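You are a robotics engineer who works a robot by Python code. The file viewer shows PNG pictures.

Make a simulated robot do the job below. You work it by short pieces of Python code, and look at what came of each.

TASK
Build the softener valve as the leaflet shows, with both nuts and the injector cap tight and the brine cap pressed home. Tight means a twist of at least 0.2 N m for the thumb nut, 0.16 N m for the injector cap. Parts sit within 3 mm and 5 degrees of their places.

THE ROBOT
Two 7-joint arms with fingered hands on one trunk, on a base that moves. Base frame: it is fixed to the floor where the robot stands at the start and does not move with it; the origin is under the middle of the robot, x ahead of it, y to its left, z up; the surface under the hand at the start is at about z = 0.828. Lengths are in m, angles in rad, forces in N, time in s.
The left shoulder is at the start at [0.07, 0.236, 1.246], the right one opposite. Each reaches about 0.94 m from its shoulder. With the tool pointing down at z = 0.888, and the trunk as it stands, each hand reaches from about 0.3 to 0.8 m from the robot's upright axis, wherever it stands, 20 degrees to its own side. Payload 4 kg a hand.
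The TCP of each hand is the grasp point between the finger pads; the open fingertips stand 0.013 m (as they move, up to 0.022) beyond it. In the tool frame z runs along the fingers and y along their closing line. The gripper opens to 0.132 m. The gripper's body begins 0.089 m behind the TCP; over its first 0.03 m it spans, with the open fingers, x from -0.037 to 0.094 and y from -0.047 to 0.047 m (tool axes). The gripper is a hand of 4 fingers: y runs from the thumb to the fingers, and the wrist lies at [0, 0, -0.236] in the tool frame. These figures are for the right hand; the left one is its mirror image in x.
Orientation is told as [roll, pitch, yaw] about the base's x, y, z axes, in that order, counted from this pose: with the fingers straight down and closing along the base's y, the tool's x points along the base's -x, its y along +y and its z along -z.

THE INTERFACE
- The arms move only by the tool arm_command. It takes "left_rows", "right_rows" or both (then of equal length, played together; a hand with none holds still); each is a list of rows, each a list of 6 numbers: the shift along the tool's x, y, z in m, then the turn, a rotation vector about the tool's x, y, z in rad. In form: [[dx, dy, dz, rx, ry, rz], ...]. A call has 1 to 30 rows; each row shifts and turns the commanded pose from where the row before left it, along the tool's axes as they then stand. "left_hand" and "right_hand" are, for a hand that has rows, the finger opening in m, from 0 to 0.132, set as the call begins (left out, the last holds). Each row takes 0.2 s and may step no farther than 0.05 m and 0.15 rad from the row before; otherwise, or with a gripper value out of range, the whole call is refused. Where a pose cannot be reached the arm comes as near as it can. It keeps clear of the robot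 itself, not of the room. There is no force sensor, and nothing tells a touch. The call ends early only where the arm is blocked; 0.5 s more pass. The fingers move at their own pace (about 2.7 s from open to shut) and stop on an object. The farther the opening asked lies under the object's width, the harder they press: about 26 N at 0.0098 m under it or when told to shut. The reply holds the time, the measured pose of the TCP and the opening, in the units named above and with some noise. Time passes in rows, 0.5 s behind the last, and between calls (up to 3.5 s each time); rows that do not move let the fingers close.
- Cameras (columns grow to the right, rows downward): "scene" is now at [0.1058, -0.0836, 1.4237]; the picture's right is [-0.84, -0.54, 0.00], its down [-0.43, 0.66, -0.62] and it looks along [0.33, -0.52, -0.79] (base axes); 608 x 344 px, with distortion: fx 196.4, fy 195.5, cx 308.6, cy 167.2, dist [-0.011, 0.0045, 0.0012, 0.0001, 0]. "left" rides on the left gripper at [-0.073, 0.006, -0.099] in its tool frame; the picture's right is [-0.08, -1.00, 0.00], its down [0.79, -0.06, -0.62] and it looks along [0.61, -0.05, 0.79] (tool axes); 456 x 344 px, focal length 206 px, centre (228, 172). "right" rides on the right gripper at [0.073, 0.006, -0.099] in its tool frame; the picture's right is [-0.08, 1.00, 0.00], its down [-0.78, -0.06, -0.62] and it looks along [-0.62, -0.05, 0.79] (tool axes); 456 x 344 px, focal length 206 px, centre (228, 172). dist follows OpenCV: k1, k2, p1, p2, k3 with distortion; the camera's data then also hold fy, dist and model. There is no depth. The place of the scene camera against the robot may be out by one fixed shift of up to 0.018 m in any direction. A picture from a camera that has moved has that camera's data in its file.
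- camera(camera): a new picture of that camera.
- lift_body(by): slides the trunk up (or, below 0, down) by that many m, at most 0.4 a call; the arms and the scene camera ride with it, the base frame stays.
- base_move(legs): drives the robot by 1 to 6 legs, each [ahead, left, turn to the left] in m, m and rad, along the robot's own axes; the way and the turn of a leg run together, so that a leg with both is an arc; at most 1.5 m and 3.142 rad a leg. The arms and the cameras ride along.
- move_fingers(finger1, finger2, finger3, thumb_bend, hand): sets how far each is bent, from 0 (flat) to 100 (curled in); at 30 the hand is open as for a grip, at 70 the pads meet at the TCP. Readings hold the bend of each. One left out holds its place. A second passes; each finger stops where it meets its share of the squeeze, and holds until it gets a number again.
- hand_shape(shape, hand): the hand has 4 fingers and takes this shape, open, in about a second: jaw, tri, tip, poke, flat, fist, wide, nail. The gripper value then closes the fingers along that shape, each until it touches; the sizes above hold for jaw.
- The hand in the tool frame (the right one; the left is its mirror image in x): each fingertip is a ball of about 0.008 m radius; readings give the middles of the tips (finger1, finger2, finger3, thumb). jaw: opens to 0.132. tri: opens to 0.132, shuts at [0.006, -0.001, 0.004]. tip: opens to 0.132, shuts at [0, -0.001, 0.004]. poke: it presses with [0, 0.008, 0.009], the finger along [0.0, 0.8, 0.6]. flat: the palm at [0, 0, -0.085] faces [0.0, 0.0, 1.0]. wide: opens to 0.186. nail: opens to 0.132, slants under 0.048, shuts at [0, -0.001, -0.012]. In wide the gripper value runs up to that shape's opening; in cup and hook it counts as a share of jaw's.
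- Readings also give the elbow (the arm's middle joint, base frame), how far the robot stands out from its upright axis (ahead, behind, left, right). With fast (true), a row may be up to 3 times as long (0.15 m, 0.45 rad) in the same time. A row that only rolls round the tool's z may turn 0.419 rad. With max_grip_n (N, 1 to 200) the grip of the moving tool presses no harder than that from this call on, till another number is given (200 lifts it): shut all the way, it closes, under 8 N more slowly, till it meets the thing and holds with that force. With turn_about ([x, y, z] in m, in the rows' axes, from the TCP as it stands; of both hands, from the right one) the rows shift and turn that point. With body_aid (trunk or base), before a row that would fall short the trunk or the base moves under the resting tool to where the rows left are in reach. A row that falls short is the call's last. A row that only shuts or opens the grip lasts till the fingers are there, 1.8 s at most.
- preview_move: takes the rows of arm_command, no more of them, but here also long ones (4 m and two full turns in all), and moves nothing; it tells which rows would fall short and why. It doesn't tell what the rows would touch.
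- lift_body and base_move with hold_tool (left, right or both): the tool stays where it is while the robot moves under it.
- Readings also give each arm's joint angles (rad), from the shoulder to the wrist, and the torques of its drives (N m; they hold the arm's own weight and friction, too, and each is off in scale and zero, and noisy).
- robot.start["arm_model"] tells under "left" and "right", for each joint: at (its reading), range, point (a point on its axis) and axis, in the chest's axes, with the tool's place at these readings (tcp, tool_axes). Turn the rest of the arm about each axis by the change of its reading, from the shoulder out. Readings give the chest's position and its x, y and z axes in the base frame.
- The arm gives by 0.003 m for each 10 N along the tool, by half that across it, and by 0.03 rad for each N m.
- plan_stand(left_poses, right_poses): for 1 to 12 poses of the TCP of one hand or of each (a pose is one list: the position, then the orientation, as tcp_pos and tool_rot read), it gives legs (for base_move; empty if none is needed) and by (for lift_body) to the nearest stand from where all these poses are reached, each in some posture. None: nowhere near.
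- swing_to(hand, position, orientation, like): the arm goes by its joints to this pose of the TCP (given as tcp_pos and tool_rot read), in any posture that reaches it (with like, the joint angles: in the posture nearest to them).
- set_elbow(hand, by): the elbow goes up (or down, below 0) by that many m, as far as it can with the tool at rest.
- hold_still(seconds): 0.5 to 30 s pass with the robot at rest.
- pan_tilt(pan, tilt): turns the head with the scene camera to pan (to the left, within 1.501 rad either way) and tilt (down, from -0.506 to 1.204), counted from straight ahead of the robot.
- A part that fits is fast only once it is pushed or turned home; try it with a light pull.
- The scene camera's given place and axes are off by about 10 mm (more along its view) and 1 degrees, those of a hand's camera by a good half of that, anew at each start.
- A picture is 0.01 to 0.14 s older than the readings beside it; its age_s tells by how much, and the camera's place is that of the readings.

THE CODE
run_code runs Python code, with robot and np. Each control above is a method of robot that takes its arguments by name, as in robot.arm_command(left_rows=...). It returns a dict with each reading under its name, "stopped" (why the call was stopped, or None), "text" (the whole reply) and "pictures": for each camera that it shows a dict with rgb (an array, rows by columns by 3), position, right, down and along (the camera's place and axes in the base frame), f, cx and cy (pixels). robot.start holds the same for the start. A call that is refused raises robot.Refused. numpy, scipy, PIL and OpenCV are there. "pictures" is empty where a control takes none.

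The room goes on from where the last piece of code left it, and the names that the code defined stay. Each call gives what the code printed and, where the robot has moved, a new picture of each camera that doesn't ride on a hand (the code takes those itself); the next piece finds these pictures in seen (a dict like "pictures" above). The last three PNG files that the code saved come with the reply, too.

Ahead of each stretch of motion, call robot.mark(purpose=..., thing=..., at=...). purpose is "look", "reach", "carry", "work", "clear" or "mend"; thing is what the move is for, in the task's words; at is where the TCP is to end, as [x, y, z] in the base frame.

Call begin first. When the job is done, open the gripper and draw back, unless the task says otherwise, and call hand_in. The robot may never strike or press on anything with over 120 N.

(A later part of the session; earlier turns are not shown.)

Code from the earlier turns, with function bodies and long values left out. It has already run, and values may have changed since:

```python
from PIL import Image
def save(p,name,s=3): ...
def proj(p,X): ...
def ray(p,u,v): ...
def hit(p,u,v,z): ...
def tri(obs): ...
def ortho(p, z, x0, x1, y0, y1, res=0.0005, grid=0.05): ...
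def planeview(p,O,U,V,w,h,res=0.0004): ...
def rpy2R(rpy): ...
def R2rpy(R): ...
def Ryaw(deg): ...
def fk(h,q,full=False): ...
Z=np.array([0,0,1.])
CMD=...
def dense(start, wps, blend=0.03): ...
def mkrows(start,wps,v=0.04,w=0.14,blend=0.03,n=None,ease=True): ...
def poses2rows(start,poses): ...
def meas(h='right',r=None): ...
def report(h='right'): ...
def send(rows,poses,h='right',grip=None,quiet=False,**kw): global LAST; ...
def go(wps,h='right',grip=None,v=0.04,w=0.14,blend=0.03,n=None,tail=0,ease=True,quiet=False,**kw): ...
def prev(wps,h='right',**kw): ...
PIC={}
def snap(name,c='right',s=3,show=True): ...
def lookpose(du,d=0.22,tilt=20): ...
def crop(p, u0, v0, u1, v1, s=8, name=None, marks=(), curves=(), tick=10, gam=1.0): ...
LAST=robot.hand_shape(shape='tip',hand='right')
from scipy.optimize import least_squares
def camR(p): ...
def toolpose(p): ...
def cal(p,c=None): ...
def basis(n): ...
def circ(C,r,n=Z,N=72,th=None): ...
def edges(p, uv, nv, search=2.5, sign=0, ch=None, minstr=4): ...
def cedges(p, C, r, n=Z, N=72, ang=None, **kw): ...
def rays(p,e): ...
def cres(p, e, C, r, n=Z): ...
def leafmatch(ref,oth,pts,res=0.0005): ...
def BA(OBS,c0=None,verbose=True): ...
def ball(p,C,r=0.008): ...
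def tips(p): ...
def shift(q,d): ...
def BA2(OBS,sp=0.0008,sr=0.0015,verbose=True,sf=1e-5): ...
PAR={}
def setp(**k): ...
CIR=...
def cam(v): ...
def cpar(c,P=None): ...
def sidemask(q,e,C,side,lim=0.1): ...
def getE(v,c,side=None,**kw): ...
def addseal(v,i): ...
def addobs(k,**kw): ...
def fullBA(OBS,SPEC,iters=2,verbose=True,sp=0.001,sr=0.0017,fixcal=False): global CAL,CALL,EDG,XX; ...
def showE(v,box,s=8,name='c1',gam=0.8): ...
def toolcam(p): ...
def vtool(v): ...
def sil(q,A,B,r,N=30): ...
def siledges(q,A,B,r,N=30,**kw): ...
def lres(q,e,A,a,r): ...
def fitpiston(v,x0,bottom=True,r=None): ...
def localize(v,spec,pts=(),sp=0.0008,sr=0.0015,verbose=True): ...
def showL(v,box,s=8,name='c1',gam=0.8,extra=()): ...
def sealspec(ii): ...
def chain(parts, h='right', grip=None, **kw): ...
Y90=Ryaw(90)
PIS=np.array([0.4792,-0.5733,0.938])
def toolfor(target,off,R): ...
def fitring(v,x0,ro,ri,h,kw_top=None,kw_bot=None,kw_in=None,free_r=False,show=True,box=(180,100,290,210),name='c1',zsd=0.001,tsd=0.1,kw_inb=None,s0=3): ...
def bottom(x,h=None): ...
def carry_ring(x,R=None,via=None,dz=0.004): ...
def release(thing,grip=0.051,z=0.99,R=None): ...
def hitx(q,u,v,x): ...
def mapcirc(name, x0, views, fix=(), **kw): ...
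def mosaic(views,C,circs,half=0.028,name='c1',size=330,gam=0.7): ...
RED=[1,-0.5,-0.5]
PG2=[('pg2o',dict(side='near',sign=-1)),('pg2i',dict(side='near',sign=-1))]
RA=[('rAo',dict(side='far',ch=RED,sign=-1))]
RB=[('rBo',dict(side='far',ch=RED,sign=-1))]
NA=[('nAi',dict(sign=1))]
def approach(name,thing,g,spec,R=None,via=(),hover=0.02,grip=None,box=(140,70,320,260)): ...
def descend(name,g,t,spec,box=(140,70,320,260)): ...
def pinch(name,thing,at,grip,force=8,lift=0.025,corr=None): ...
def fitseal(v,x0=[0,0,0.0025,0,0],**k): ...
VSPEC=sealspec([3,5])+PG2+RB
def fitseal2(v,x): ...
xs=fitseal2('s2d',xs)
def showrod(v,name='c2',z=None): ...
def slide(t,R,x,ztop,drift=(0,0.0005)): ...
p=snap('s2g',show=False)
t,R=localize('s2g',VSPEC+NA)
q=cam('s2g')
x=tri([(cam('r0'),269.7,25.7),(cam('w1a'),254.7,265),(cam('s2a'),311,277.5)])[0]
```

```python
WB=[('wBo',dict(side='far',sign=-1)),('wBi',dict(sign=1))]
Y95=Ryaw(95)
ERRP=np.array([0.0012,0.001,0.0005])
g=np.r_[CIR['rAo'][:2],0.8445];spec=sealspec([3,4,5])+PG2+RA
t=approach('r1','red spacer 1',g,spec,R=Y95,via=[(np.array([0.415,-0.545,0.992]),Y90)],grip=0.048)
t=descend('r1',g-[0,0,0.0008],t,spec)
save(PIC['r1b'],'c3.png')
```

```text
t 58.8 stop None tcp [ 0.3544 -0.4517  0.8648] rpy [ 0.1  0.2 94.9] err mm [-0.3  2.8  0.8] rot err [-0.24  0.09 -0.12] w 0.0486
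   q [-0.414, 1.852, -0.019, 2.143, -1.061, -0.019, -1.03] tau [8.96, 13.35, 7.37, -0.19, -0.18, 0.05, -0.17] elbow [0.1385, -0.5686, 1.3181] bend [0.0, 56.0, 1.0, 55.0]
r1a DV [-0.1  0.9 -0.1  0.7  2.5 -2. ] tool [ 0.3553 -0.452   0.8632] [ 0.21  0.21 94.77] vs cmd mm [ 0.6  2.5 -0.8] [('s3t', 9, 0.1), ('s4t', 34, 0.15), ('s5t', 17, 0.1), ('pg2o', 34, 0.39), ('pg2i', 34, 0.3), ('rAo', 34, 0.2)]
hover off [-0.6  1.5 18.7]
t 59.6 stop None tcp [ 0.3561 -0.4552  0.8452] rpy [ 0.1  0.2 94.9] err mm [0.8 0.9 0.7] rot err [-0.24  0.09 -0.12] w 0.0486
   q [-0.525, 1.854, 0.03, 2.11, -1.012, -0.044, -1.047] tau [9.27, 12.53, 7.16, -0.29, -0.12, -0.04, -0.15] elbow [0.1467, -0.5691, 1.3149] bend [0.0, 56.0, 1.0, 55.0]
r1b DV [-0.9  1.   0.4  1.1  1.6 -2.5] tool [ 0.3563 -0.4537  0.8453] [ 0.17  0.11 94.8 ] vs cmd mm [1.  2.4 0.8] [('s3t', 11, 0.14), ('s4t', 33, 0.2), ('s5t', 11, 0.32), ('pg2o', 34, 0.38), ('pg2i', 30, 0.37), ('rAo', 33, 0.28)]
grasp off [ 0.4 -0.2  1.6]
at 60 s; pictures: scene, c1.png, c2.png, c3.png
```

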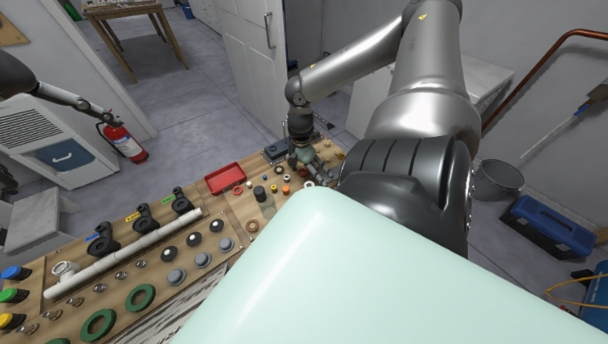

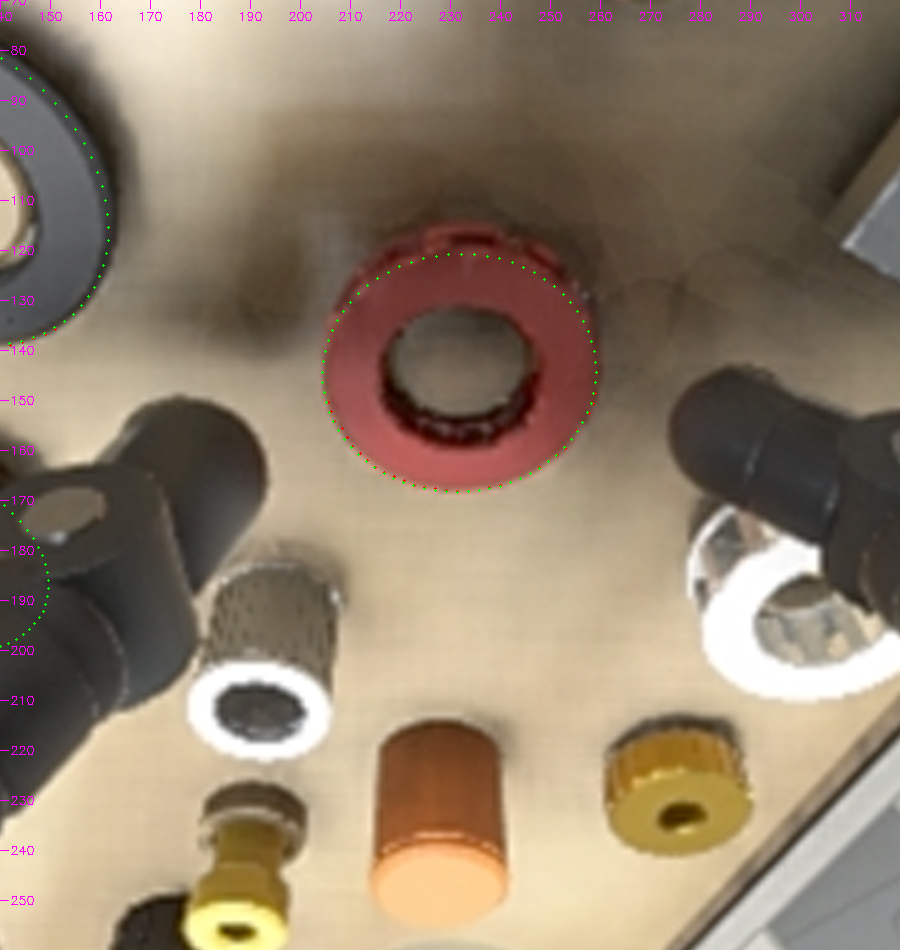

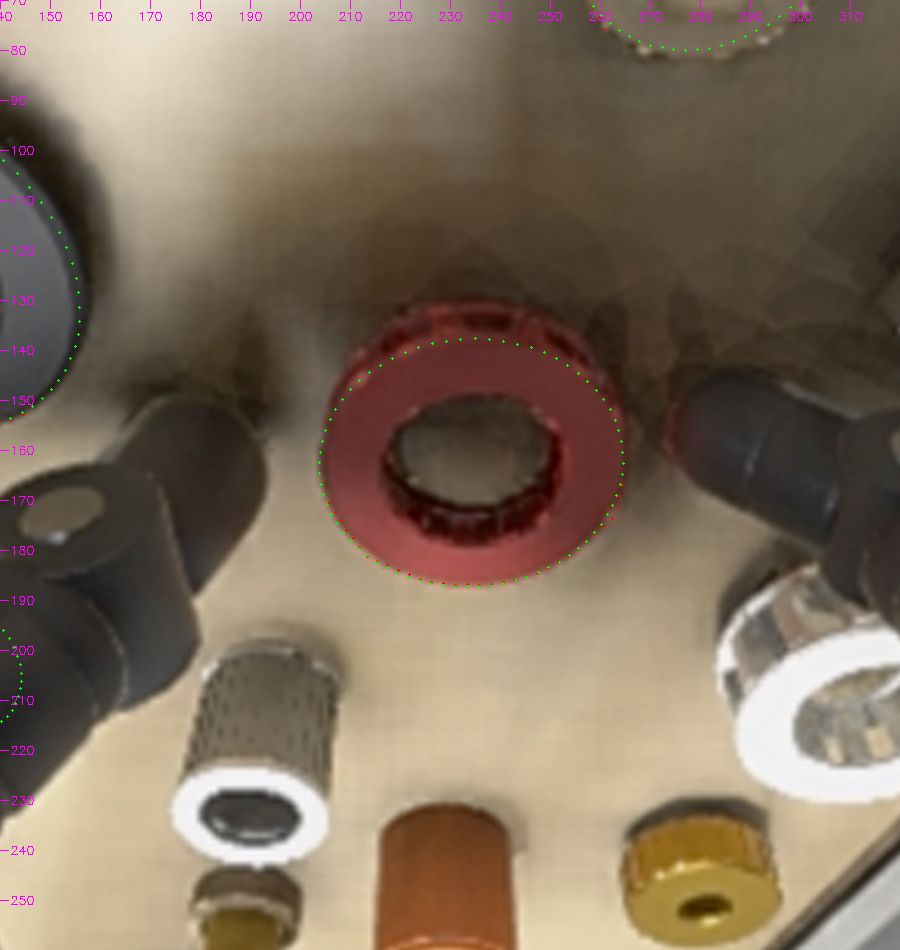

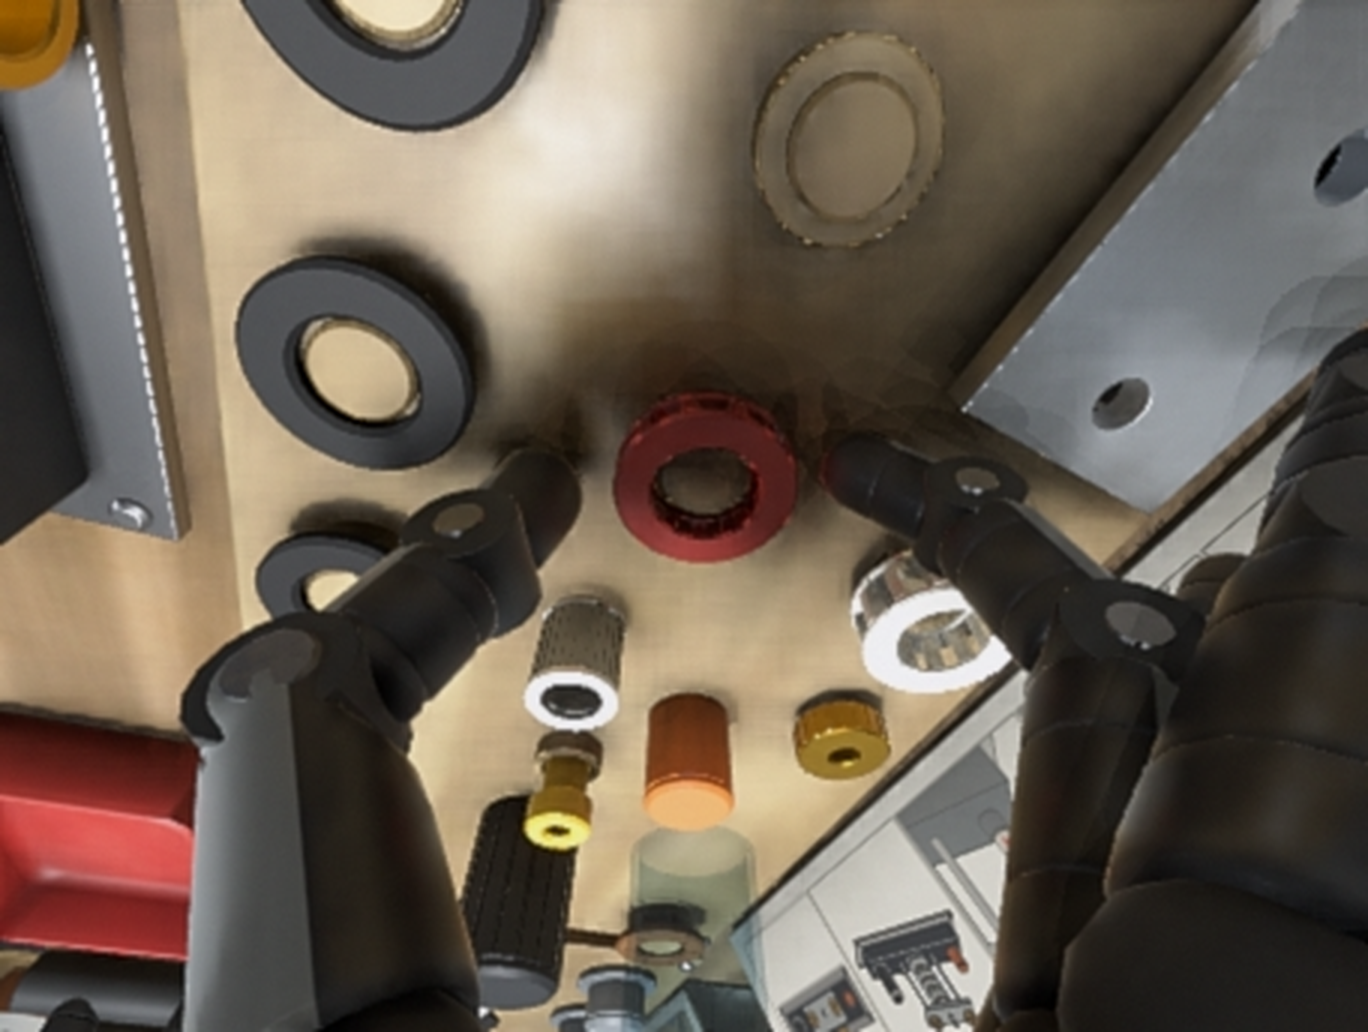

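```python
def pinch(name,thing,at,grip,force=8,lift=0.025,corr=(0,0,-0.0004),nw=3,v=0.012):
    R=CMD['right'][1];c=CMD['right'][0]+np.array(corr)
    robot.mark(purpose='carry',thing=thing,at=[float(v) for v in at])
    chain([([(c,R)],),('wait',nw),([(c+[0,0,lift],R)],dict(v=v))],grip=grip,max_grip_n=force)
    snap(name+'c',show=False);print(LAST['right_fingertips'])
pinch('r1','red spacer 1',[0.479,-0.5733,0.899],0.026,corr=(0,0,-0.0006))
def fitred(v,x,held=False,**k):
    return fitring(v,x,0.0178,0.0108,0.010,dict(ch=RED,sign=-1,ang=[(0,65),(115,180)] if held else (0,180)),dict(ang=(215,325)),dict(ch=RED,sign=1,ang=(190,350)),**k)
xr=fitred('r1c',[0,0,0.0003,0,0],free_r=True)
```

```text
t 62.0 stop None tcp [ 0.3565 -0.4562  0.8694] rpy [ 0.1  0.2 94.9] err mm [ 1.2 -0.1  0.5] rot err [-0.24  0.09 -0.12] w 0.0315
   q [-0.386, 1.831, -0.019, 2.138, -1.094, -0.016, -1.042] tau [7.84, 14.08, 7.58, -0.48, -0.11, 0.12, -0.11] elbow [0.1356, -0.5719, 1.3162] bend [16.0, 61.0, 18.0, 60.0]
[[0.0236, 0.0869, -0.0002], [-0.0001, 0.0229, 0.0051], [-0.0231, 0.0842, 0.0023], [-0.0001, -0.0251, 0.0021]]
r1c held top [-0.46 -0.7   0.4 ] tilt deg [-1.4 -0.4] ro,ri,h [17.04 11.16 10.13] n [30, 18, 29, 0] med 0.19
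at 62 s; pictures: scene, c1.png
```

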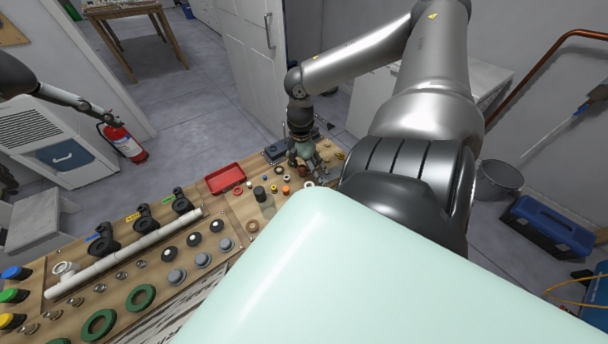

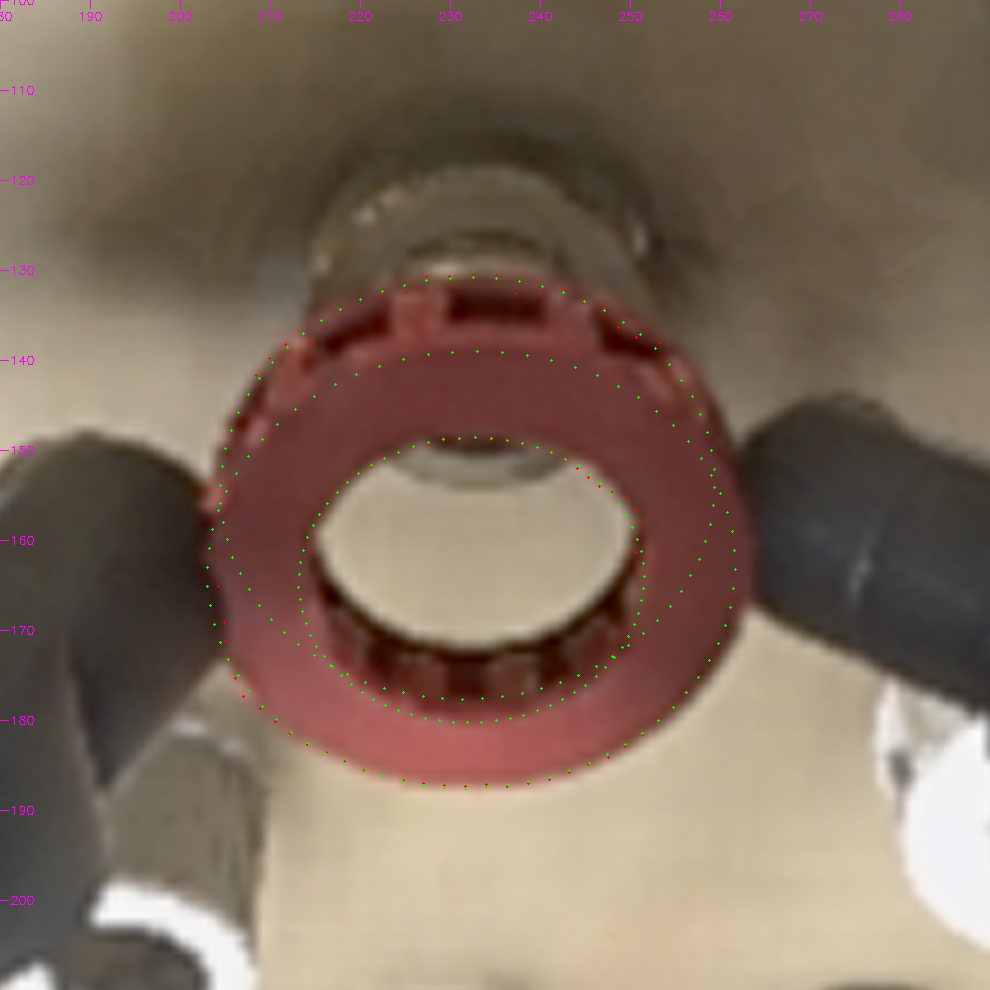

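```python
xr=fitring('r1c',[0,-0.0006,0.0003,0,0],0.0178,0.0108,0.009,dict(ang=(20,160),sign=1),dict(ang=(215,325),ch=RED,sign=-1),dict(sign=-1,ang=(190,350)),kw_inb=dict(sign=-1),free_r=True,name='c3',s0=2)
ERRV=np.array([0.0005,0.0013,0.0])
carry_ring(xr,via=[0.41,-0.52])
p=snap('r1d',show=False)
t,R=localize('r1d',VSPEC)
xr=fitring('r1d',xr,*xr[5:],dict(ch=RED,sign=-1,ang=[(10,65),(115,170)]),dict(ang=(215,325),ch=RED,sign=-1),dict(ch=RED,sign=1,ang=(190,350)),s0=2,box=(190,90,280,210))
print('ring bottom',(t+R@bottom(xr)-PIS)*1e3)
showrod('r1d',z=(0.889,0.0195))
```

```text
r1c held top [ 0.54 -0.21  0.37] tilt deg [-1.6 -0.5] ro,ri,h [18.08 10.45  6.72] n [28, 20, 25, 27] med 0.11
t 64.3 stop None tcp [ 0.4767 -0.5754  0.9504] rpy [-0.1  0.1 89.9] err mm [-1.7 -1.1  1.3] rot err [-0.11 -0.11 -0.1 ] w 0.0315
   q [-0.642, 2.117, 0.171, 1.536, -1.035, 0.442, -1.251] tau [13.51, 12.46, 6.94, -3.58, 0.02, -0.01, -0.06] elbow [0.2059, -0.5308, 1.3729] bend [16.0, 61.0, 18.0, 60.0]
r1d DV [ 0.   0.6 -0.8  0.8 -0.5 -0.1] tool [ 0.4778 -0.5741  0.9482] [ 0.06  0.   89.97] vs cmd mm [-0.6  0.2 -0.8] [('s3t', 33, 0.1), ('s5t', 33, 0.1), ('pg2o', 34, 0.1), ('pg2i', 34, 0.1), ('rBo', 33, 0.1)]
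r1d held top [ 0.86 -0.32 -0.16] tilt deg [ 0.7 -2.2] ro,ri,h [18.13 10.38  6.75] n [15, 17, 32, 0] med 0.2
ring bottom [-0.8424 -1.7194  3.6551]
at 64 s; pictures: scene, c3.png, c1.png, c2.png
```

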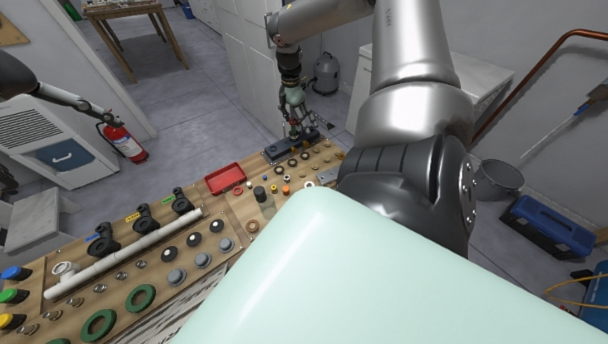

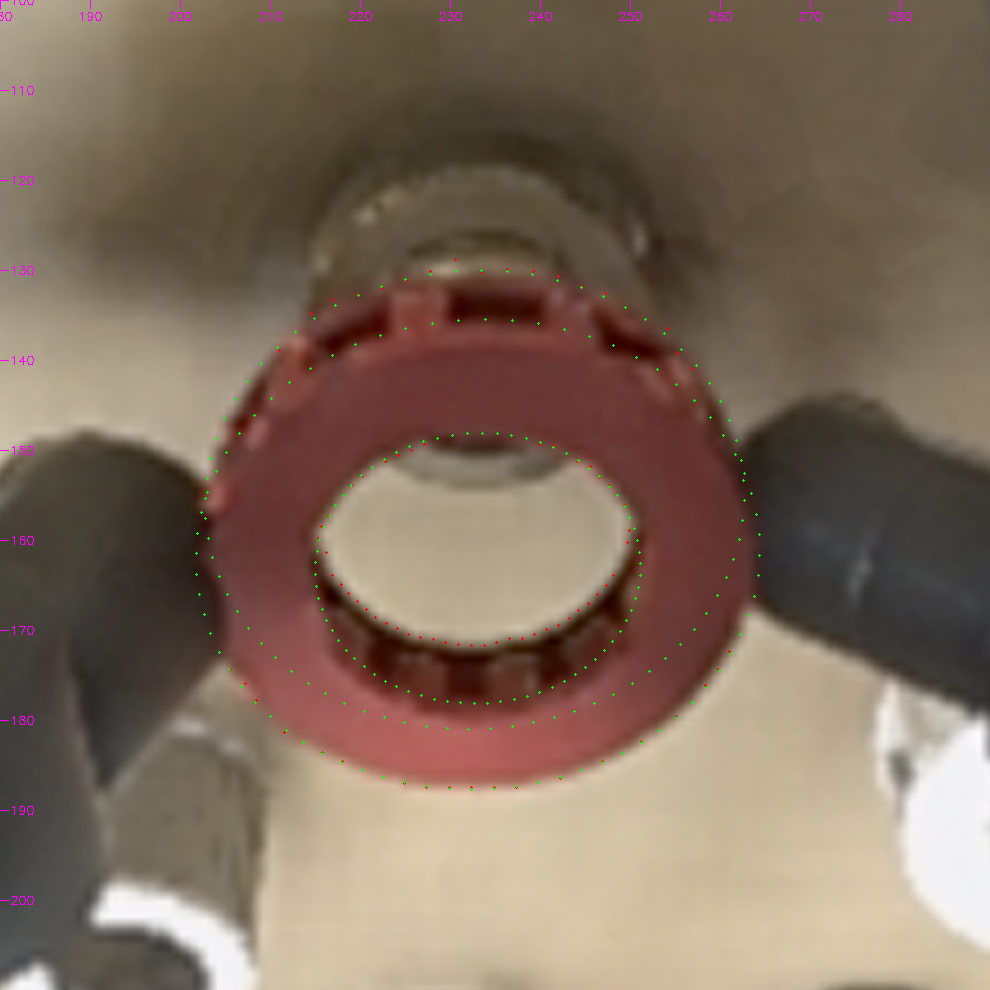

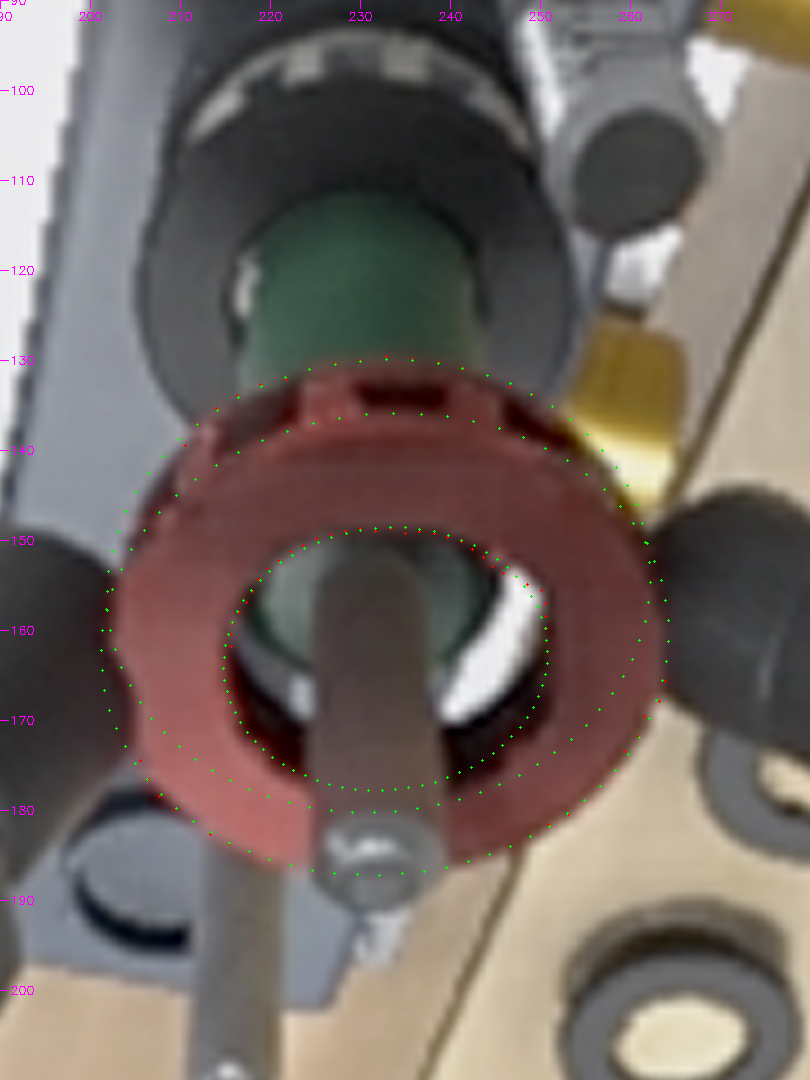

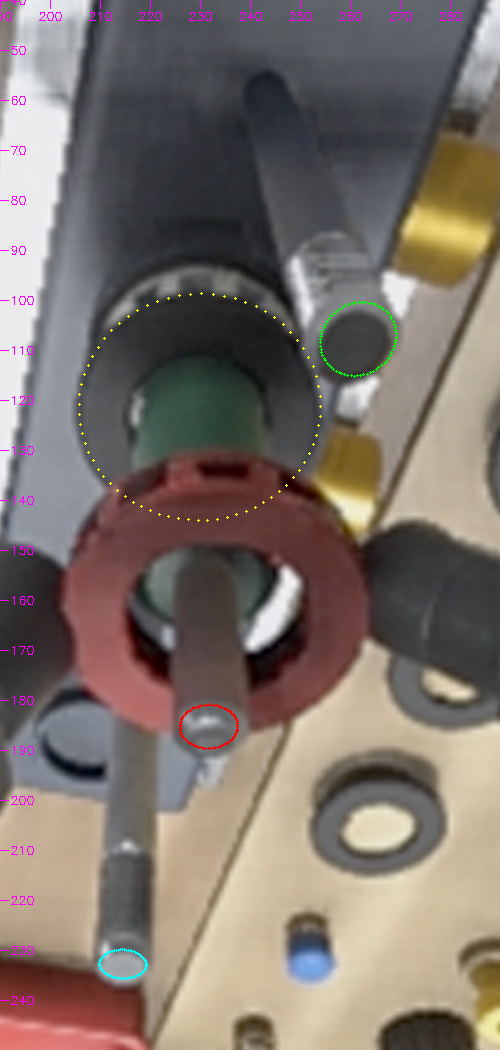

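```python
xr[:3]=[0.0002,-0.0004,0.0003];xr[3:5]=0;xr[7]=0.0095
slide(t,R,xr,0.8905,drift=(0,0.0005))
p=snap('r1e',show=False)
release('red spacer 1',grip=0.049)
p=snap('r1g',show=False)
t,R=localize('r1g',VSPEC+NA);q=cam('r1g')
Image.fromarray(np.hstack([crop(PIC['r1e'],190,100,280,205,6,gam=0.7),crop(p,190,55,280,160,6,gam=0.7,curves=[proj(q,circ(np.r_[PIS[:2],0.899],0.0178)),proj(q,circ(np.r_[PIS[:2],0.965],0.003))])])).save('c1.png')
```

```text
t 65.8 stop None tcp [ 0.4801 -0.5725  0.9025] rpy [-0.1  0.1 89.9] err mm [0.6 1.3 1.4] rot err [-0.11 -0.11 -0.1 ] w 0.0316
   q [-0.775, 2.108, 0.199, 1.52, -0.934, 0.4, -1.216] tau [13.95, 10.71, 6.94, -3.76, 0.09, -0.08, -0.02] elbow [0.2196, -0.5305, 1.355] bend [16.0, 61.0, 18.0, 60.0]
t 68.2 stop None tcp [ 0.48   -0.5735  0.9906] rpy [-0.2  0.1 89.9] err mm [0.5 0.3 0.6] rot err [-0.11 -0.23 -0.1 ] w 0.0491
   q [-0.555, 2.143, 0.164, 1.536, -1.112, 0.489, -1.274] tau [13.1, 13.96, 7.68, -4.54, -0.18, 0.08, -0.16] elbow [0.1968, -0.5248, 1.3938] bend [3.0, 55.0, 1.0, 55.0]
r1g DV [0.1 1.2 0.1 0.9 0.1 1.7] tool [ 0.48   -0.5717  0.9901] [-0.17  0.1  90.05] vs cmd mm [0.6 2.1 0.1] [('s3t', 34, 0.1), ('s5t', 33, 0.2), ('pg2o', 34, 0.2), ('pg2i', 34, 0.2), ('rBo', 34, 0.1), ('nAi', 72, 0.3)]
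at 68 s; pictures: scene, c1.png
```

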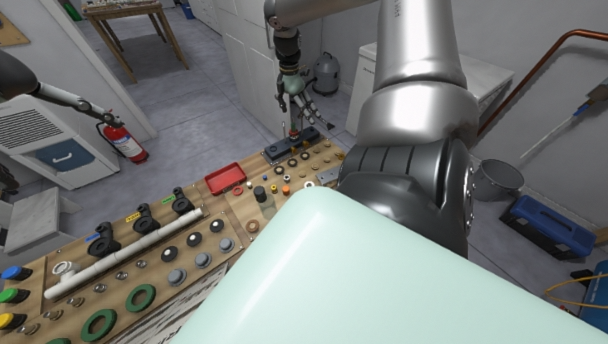

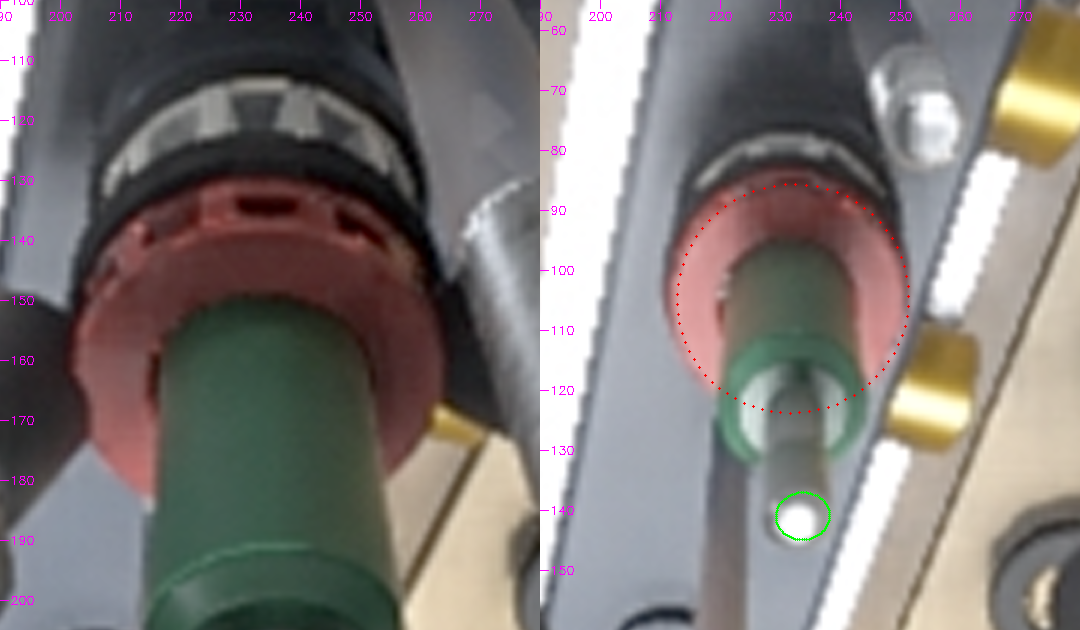

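```python
def rodpos(v,show=False):
    q=cam(v);x=PIS[:2].copy()
    for it in range(3):
        s=[3,1.5,1.2][it]
        e1=siledges(q,np.r_[x,0.957],np.r_[x,0.9635],0.004,N=10,search=s);e2=cedges(q,np.r_[x,0.9635],0.004,search=s,ang=(10,170),N=36)
        x=least_squares(lambda x:np.r_[lres(q,e1,np.r_[x,0.96],Z,0.004),cres(q,e2,np.r_[x,0.9635],0.004)],x,loss='soft_l1',f_scale=0.3,x_scale=0.001).x
    return x
for v in['p7','s1d','s1g','w1d','w1g','s2d','s2g','r1d','r1g']: print(v,rodpos(v))
Y65=Ryaw(65)
g=np.array([PAR['s3x'],PAR['s3y'],0.8420]);spec=sealspec([3,4,5])+PG2
t=approach('s3','seal 3',g,spec,R=Y65,via=[(np.array([0.42,-0.548,0.99]),Ryaw(78))],grip=0.049)
t=descend('s3',g-[0,0,0.0008],t,spec)
```

```text
p7 [ 0.4791 -0.573 ]
s1d [ 0.4787 -0.5753]
s1g [ 0.4781 -0.5728]
w1d [ 0.4802 -0.5723]
w1g [ 0.4799 -0.5741]
s2d [ 0.4789 -0.5714]
s2g [ 0.4794 -0.5736]
r1d [ 0.4791 -0.5716]
r1g [ 0.4777 -0.572 ]
t 69.8 stop None tcp [ 0.3964 -0.5333  0.8619] rpy [ 0.1  0.  64.7] err mm [-0.2  0.7  0.4] rot err [ 0.05  0.1  -0.26] w 0.0491
   q [-0.529, 1.871, 0.045, 1.834, -1.023, 0.124, -0.744] tau [9.85, 13.9, 7.5, -1.38, -0.21, -0.06, -0.12] elbow [0.1497, -0.5684, 1.3185] bend [3.0, 55.0, 1.0, 55.0]
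s3a DV [ 0.4  2.1 -2.4  2.1 -0.1  0.4] tool [ 0.3972 -0.532   0.8606] [ 0.14 -0.05 64.8 ] vs cmd mm [ 0.6  1.9 -0.9] [('s3t', 34, 0.11), ('s4t', 34, 0.11), ('s5t', 34, 0.1), ('pg2o', 31, 0.52), ('pg2i', 23, 0.84)]
hover off [-0.6  0.9 18.6]
t 70.8 stop None tcp [ 0.396  -0.5326  0.8428] rpy [ 0.1  0.  64.8] err mm [-1.1  2.3  0.7] rot err [ 0.05  0.1  -0.2 ] w 0.0491
   q [-0.637, 1.883, 0.086, 1.813, -0.958, 0.112, -0.737] tau [10.67, 12.94, 7.15, -1.42, -0.14, -0.03, -0.11] elbow [0.1608, -0.5657, 1.3175] bend [3.0, 55.0, 1.0, 55.0]
s3b DV [ 1.   0.7  0.3 -0.2  7.8 -2.3] tool [ 0.398  -0.5325  0.8416] [ 0.51  0.21 64.84] vs cmd mm [ 0.9  2.4 -0.5] [('s3t', 34, 0.18), ('s4t', 28, 0.1), ('s5t', 34, 0.2), ('pg2o', 23, 0.56), ('pg2i', 33, 0.64)]
grasp off [0.2 0.5 0.4]
at 71 s; pictures: scene, c1.png, c2.png
```

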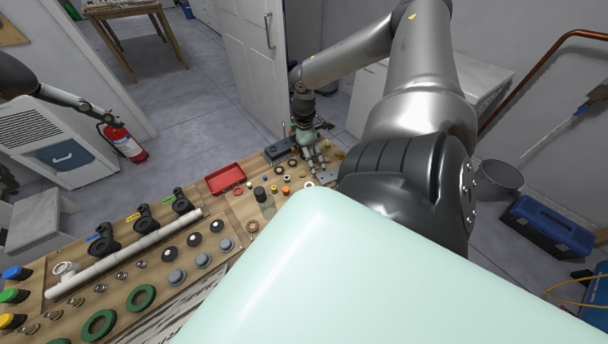

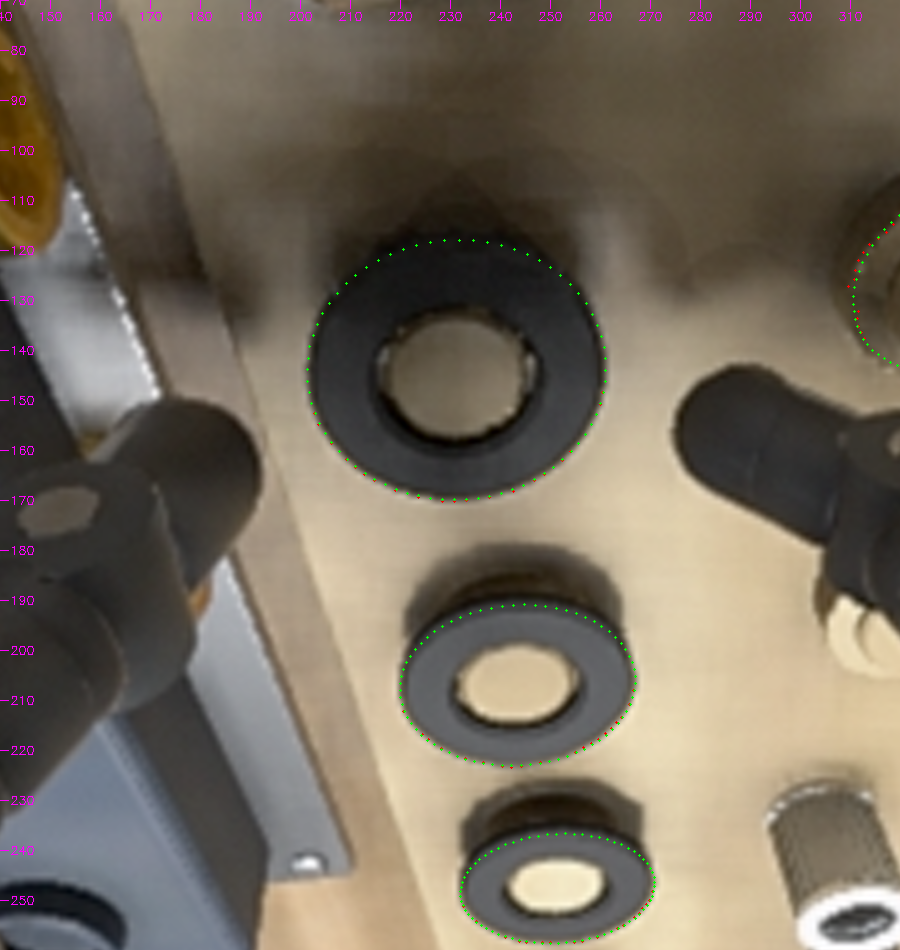

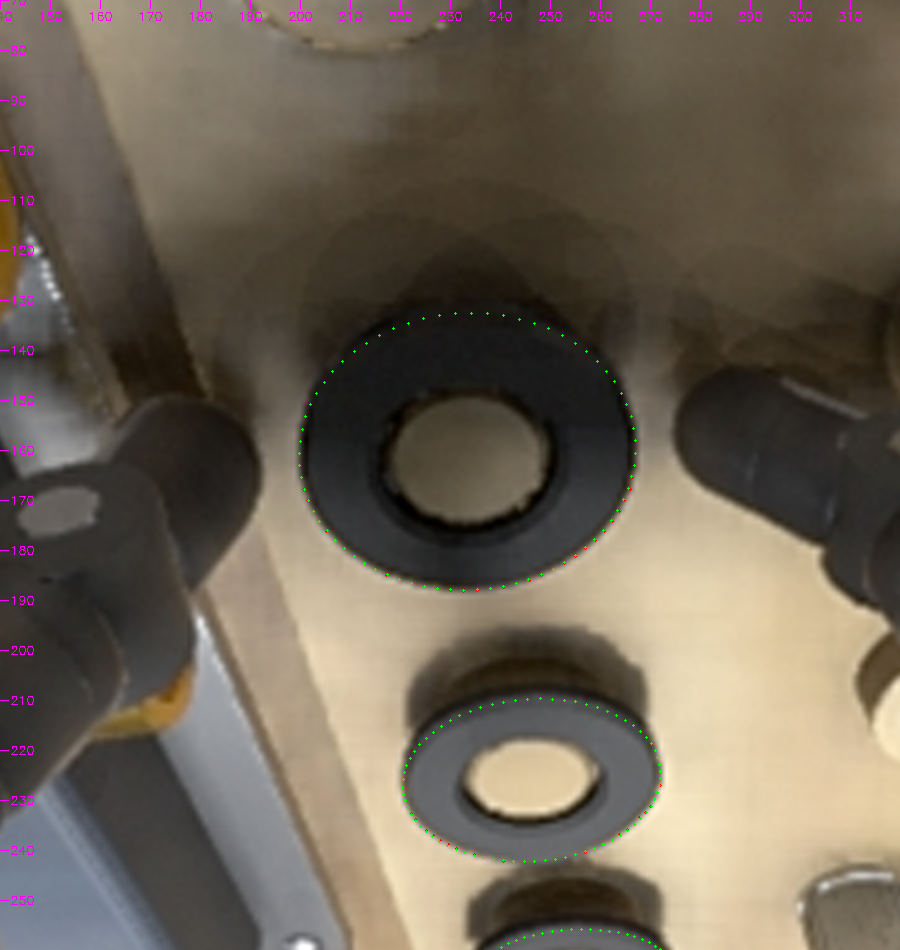

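```python
pinch('s3','seal 3',[0.479,-0.5733,0.905],0.028,corr=(0,0,0.0003))
xs=fitring('s3c',[0,-0.0005,0.0015,0,0],0.0196,0.0109,0.0036,dict(sign=1,ang=[(15,60),(120,165)]),dict(sign=1),dict(sign=-1),kw_inb=dict(sign=-1),name='c3')
PIS=np.array([0.4797,-0.5732,0.938])
ERRV=np.array([0.0002,0.001,-0.0003])
if LAST['right_grip_width']>0.03 and np.abs(xs[3:5]).max()<0.12:
    b=bottom(xs);tg=toolfor(PIS+[0,0,0.004],b,Y90)-ERRV;zc=0.9655+0.015+b[2]
    go([(np.array([0.41,-0.54,zc-0.006]),Ryaw(80)),(np.r_[tg[:2],zc+0.002],Y90),(tg,Y90)],blend=0.018,v=0.035)
    p=snap('s3d',show=False)
    VSPEC=sealspec([5])+PG2+RB
    t,R=localize('s3d',VSPEC)
    xs=fitseal2('s3d',xs)
    print('ring bottom',(t+R@bottom(xs)-PIS)*1e3)
    showrod('s3d',z=(0.899,0.0178))
```

```text
t 73.4 stop None tcp [ 0.396  -0.534   0.8686] rpy [ 0.1  0.  64.8] err mm [-1.1  0.9  1.2] rot err [ 0.05  0.1  -0.2 ] w 0.0344
   q [-0.504, 1.873, 0.035, 1.838, -1.035, 0.129, -0.744] tau [9.24, 14.13, 7.71, -1.76, -0.06, 0.03, -0.08] elbow [0.1484, -0.5653, 1.3221] bend [27.0, 60.0, 26.0, 60.0]
[[0.0236, 0.0782, 0.0039], [0.0006, 0.0247, 0.0055], [-0.0228, 0.0782, 0.0048], [-0.0002, -0.0272, 0.0036]]
s3c held top [ 0.71 -0.12  1.46] tilt deg [-2.   0.1] ro,ri,h [19.6  10.92  3.45] n [14, 24, 32, 27] med 0.11
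t 75.5 stop None tcp [ 0.4818 -0.5729  0.9492] rpy [ 0.2 -0.1 89.8] err mm [2.4 0.7 2. ] rot err [ 0.06  0.17 -0.22] w 0.0344
   q [-0.656, 2.152, 0.143, 1.531, -0.986, 0.469, -1.223] tau [13.33, 12.92, 6.97, -4.45, -0.09, 0.03, -0.19] elbow [0.2139, -0.5233, 1.3806] bend [27.0, 60.0, 26.0, 60.0]
s3d DV [ 0.7  0.2 -1.1  0.3 -1.1 -0.4] tool [ 0.4828 -0.5729  0.9479] [ 0.06 -0.01 89.85] vs cmd mm [3.4 0.8 0.7] [('s5t', 34, 0.1), ('pg2o', 34, 0.1), ('pg2i', 34, 0.11), ('rBo', 34, 0.05)]
s3d held top [ 0.78 -0.16  1.45] tilt deg [-1.5 -0.6] ro,ri,h [19.62 10.89  3.52] n [16, 25, 15, 14] med 0.1
ring bottom [ 3.3053 -0.3418  4.957 ]
at 75 s; pictures: scene, c3.png, c1.png, c2.png
```

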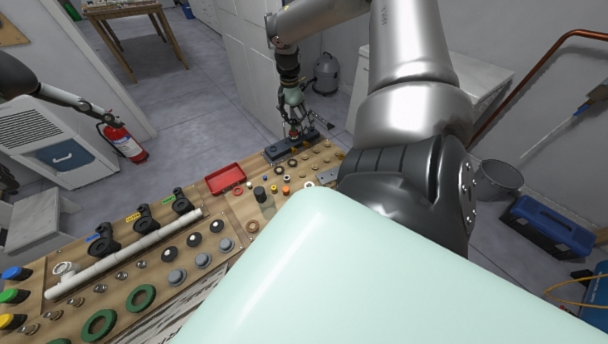

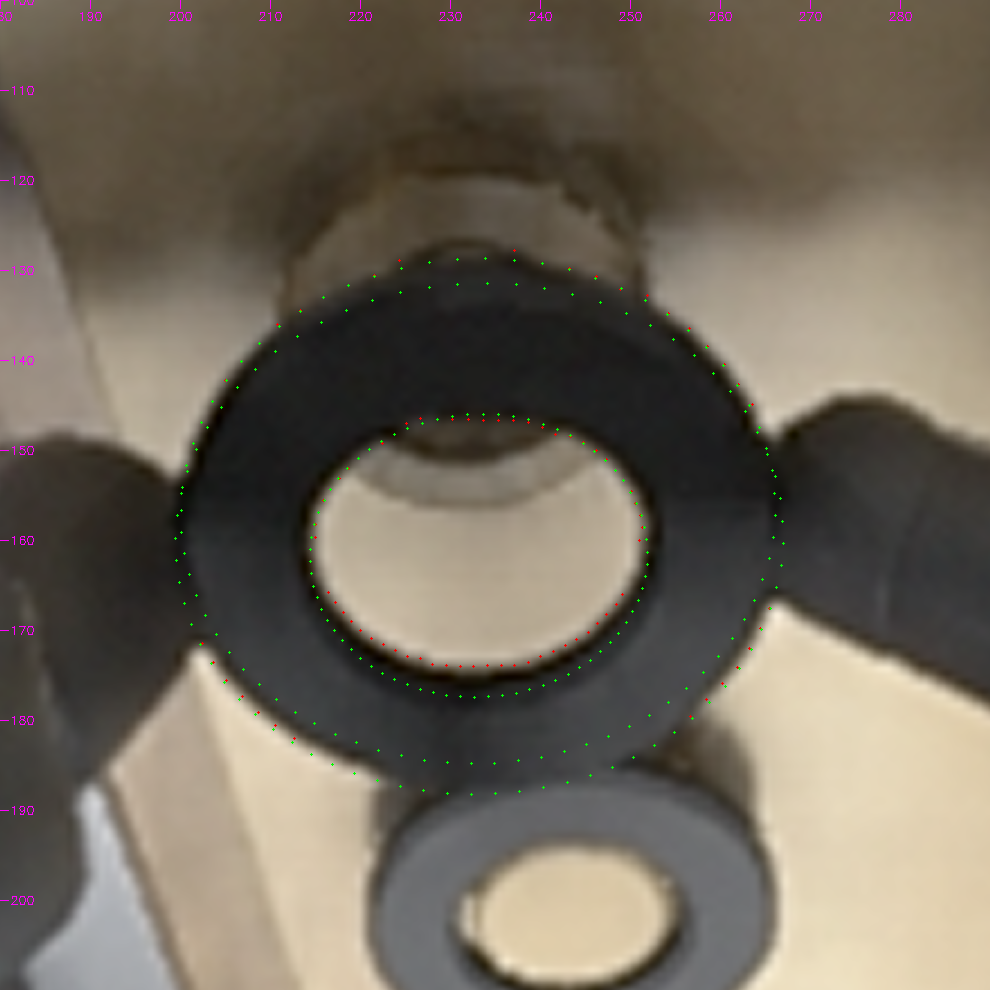

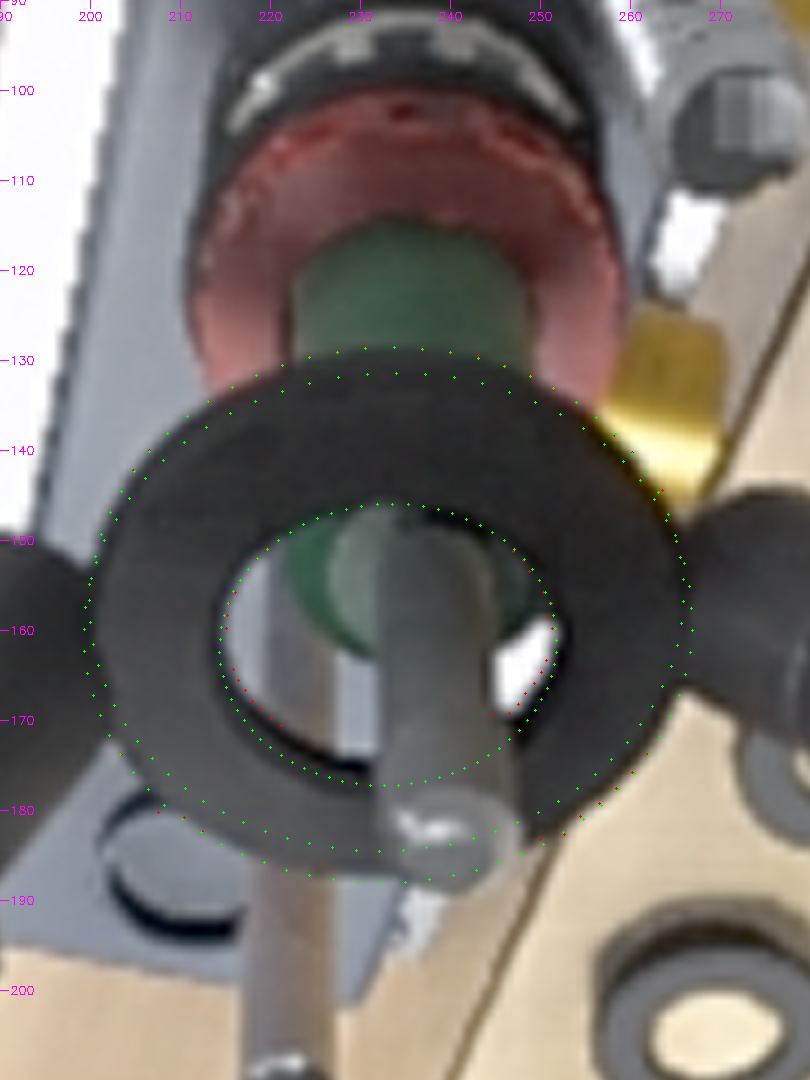

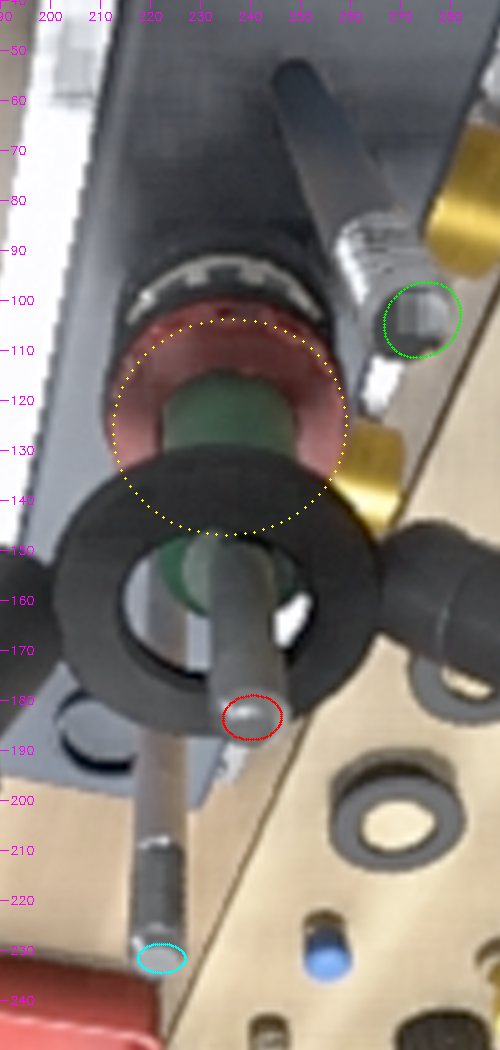

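```python
slide(t,R,xs,0.9003,drift=(-0.0007,0.0005))
p=snap('s3e',show=False)
t,R=localize('s3e',sealspec([5])+RB)
crop(PIC['s3e'],170,90,300,260,6,'c1',gam=0.7)
```

```text
t 77.1 stop None tcp [ 0.4776 -0.5718  0.906 ] rpy [ 0.1 -0.1 89.8] err mm [0.8 2.  1.5] rot err [ 0.06  0.11 -0.22] w 0.0344
   q [-0.756, 2.128, 0.159, 1.531, -0.906, 0.417, -1.196] tau [13.17, 11.68, 6.46, -3.39, -0.08, 0.19, -0.12] elbow [0.2213, -0.5308, 1.3605] bend [27.0, 60.0, 26.0, 60.0]
s3e DV [-0.  -0.4 -0.1  0.4 -0.3  0.5] tool [ 0.478  -0.5727  0.906 ] [ 0.1   0.06 89.84] vs cmd mm [1.3 1.1 1.4] [('s5t', 33, 0.1), ('rBo', 33, 0.09)]
at 77 s; pictures: scene, c1.png
```

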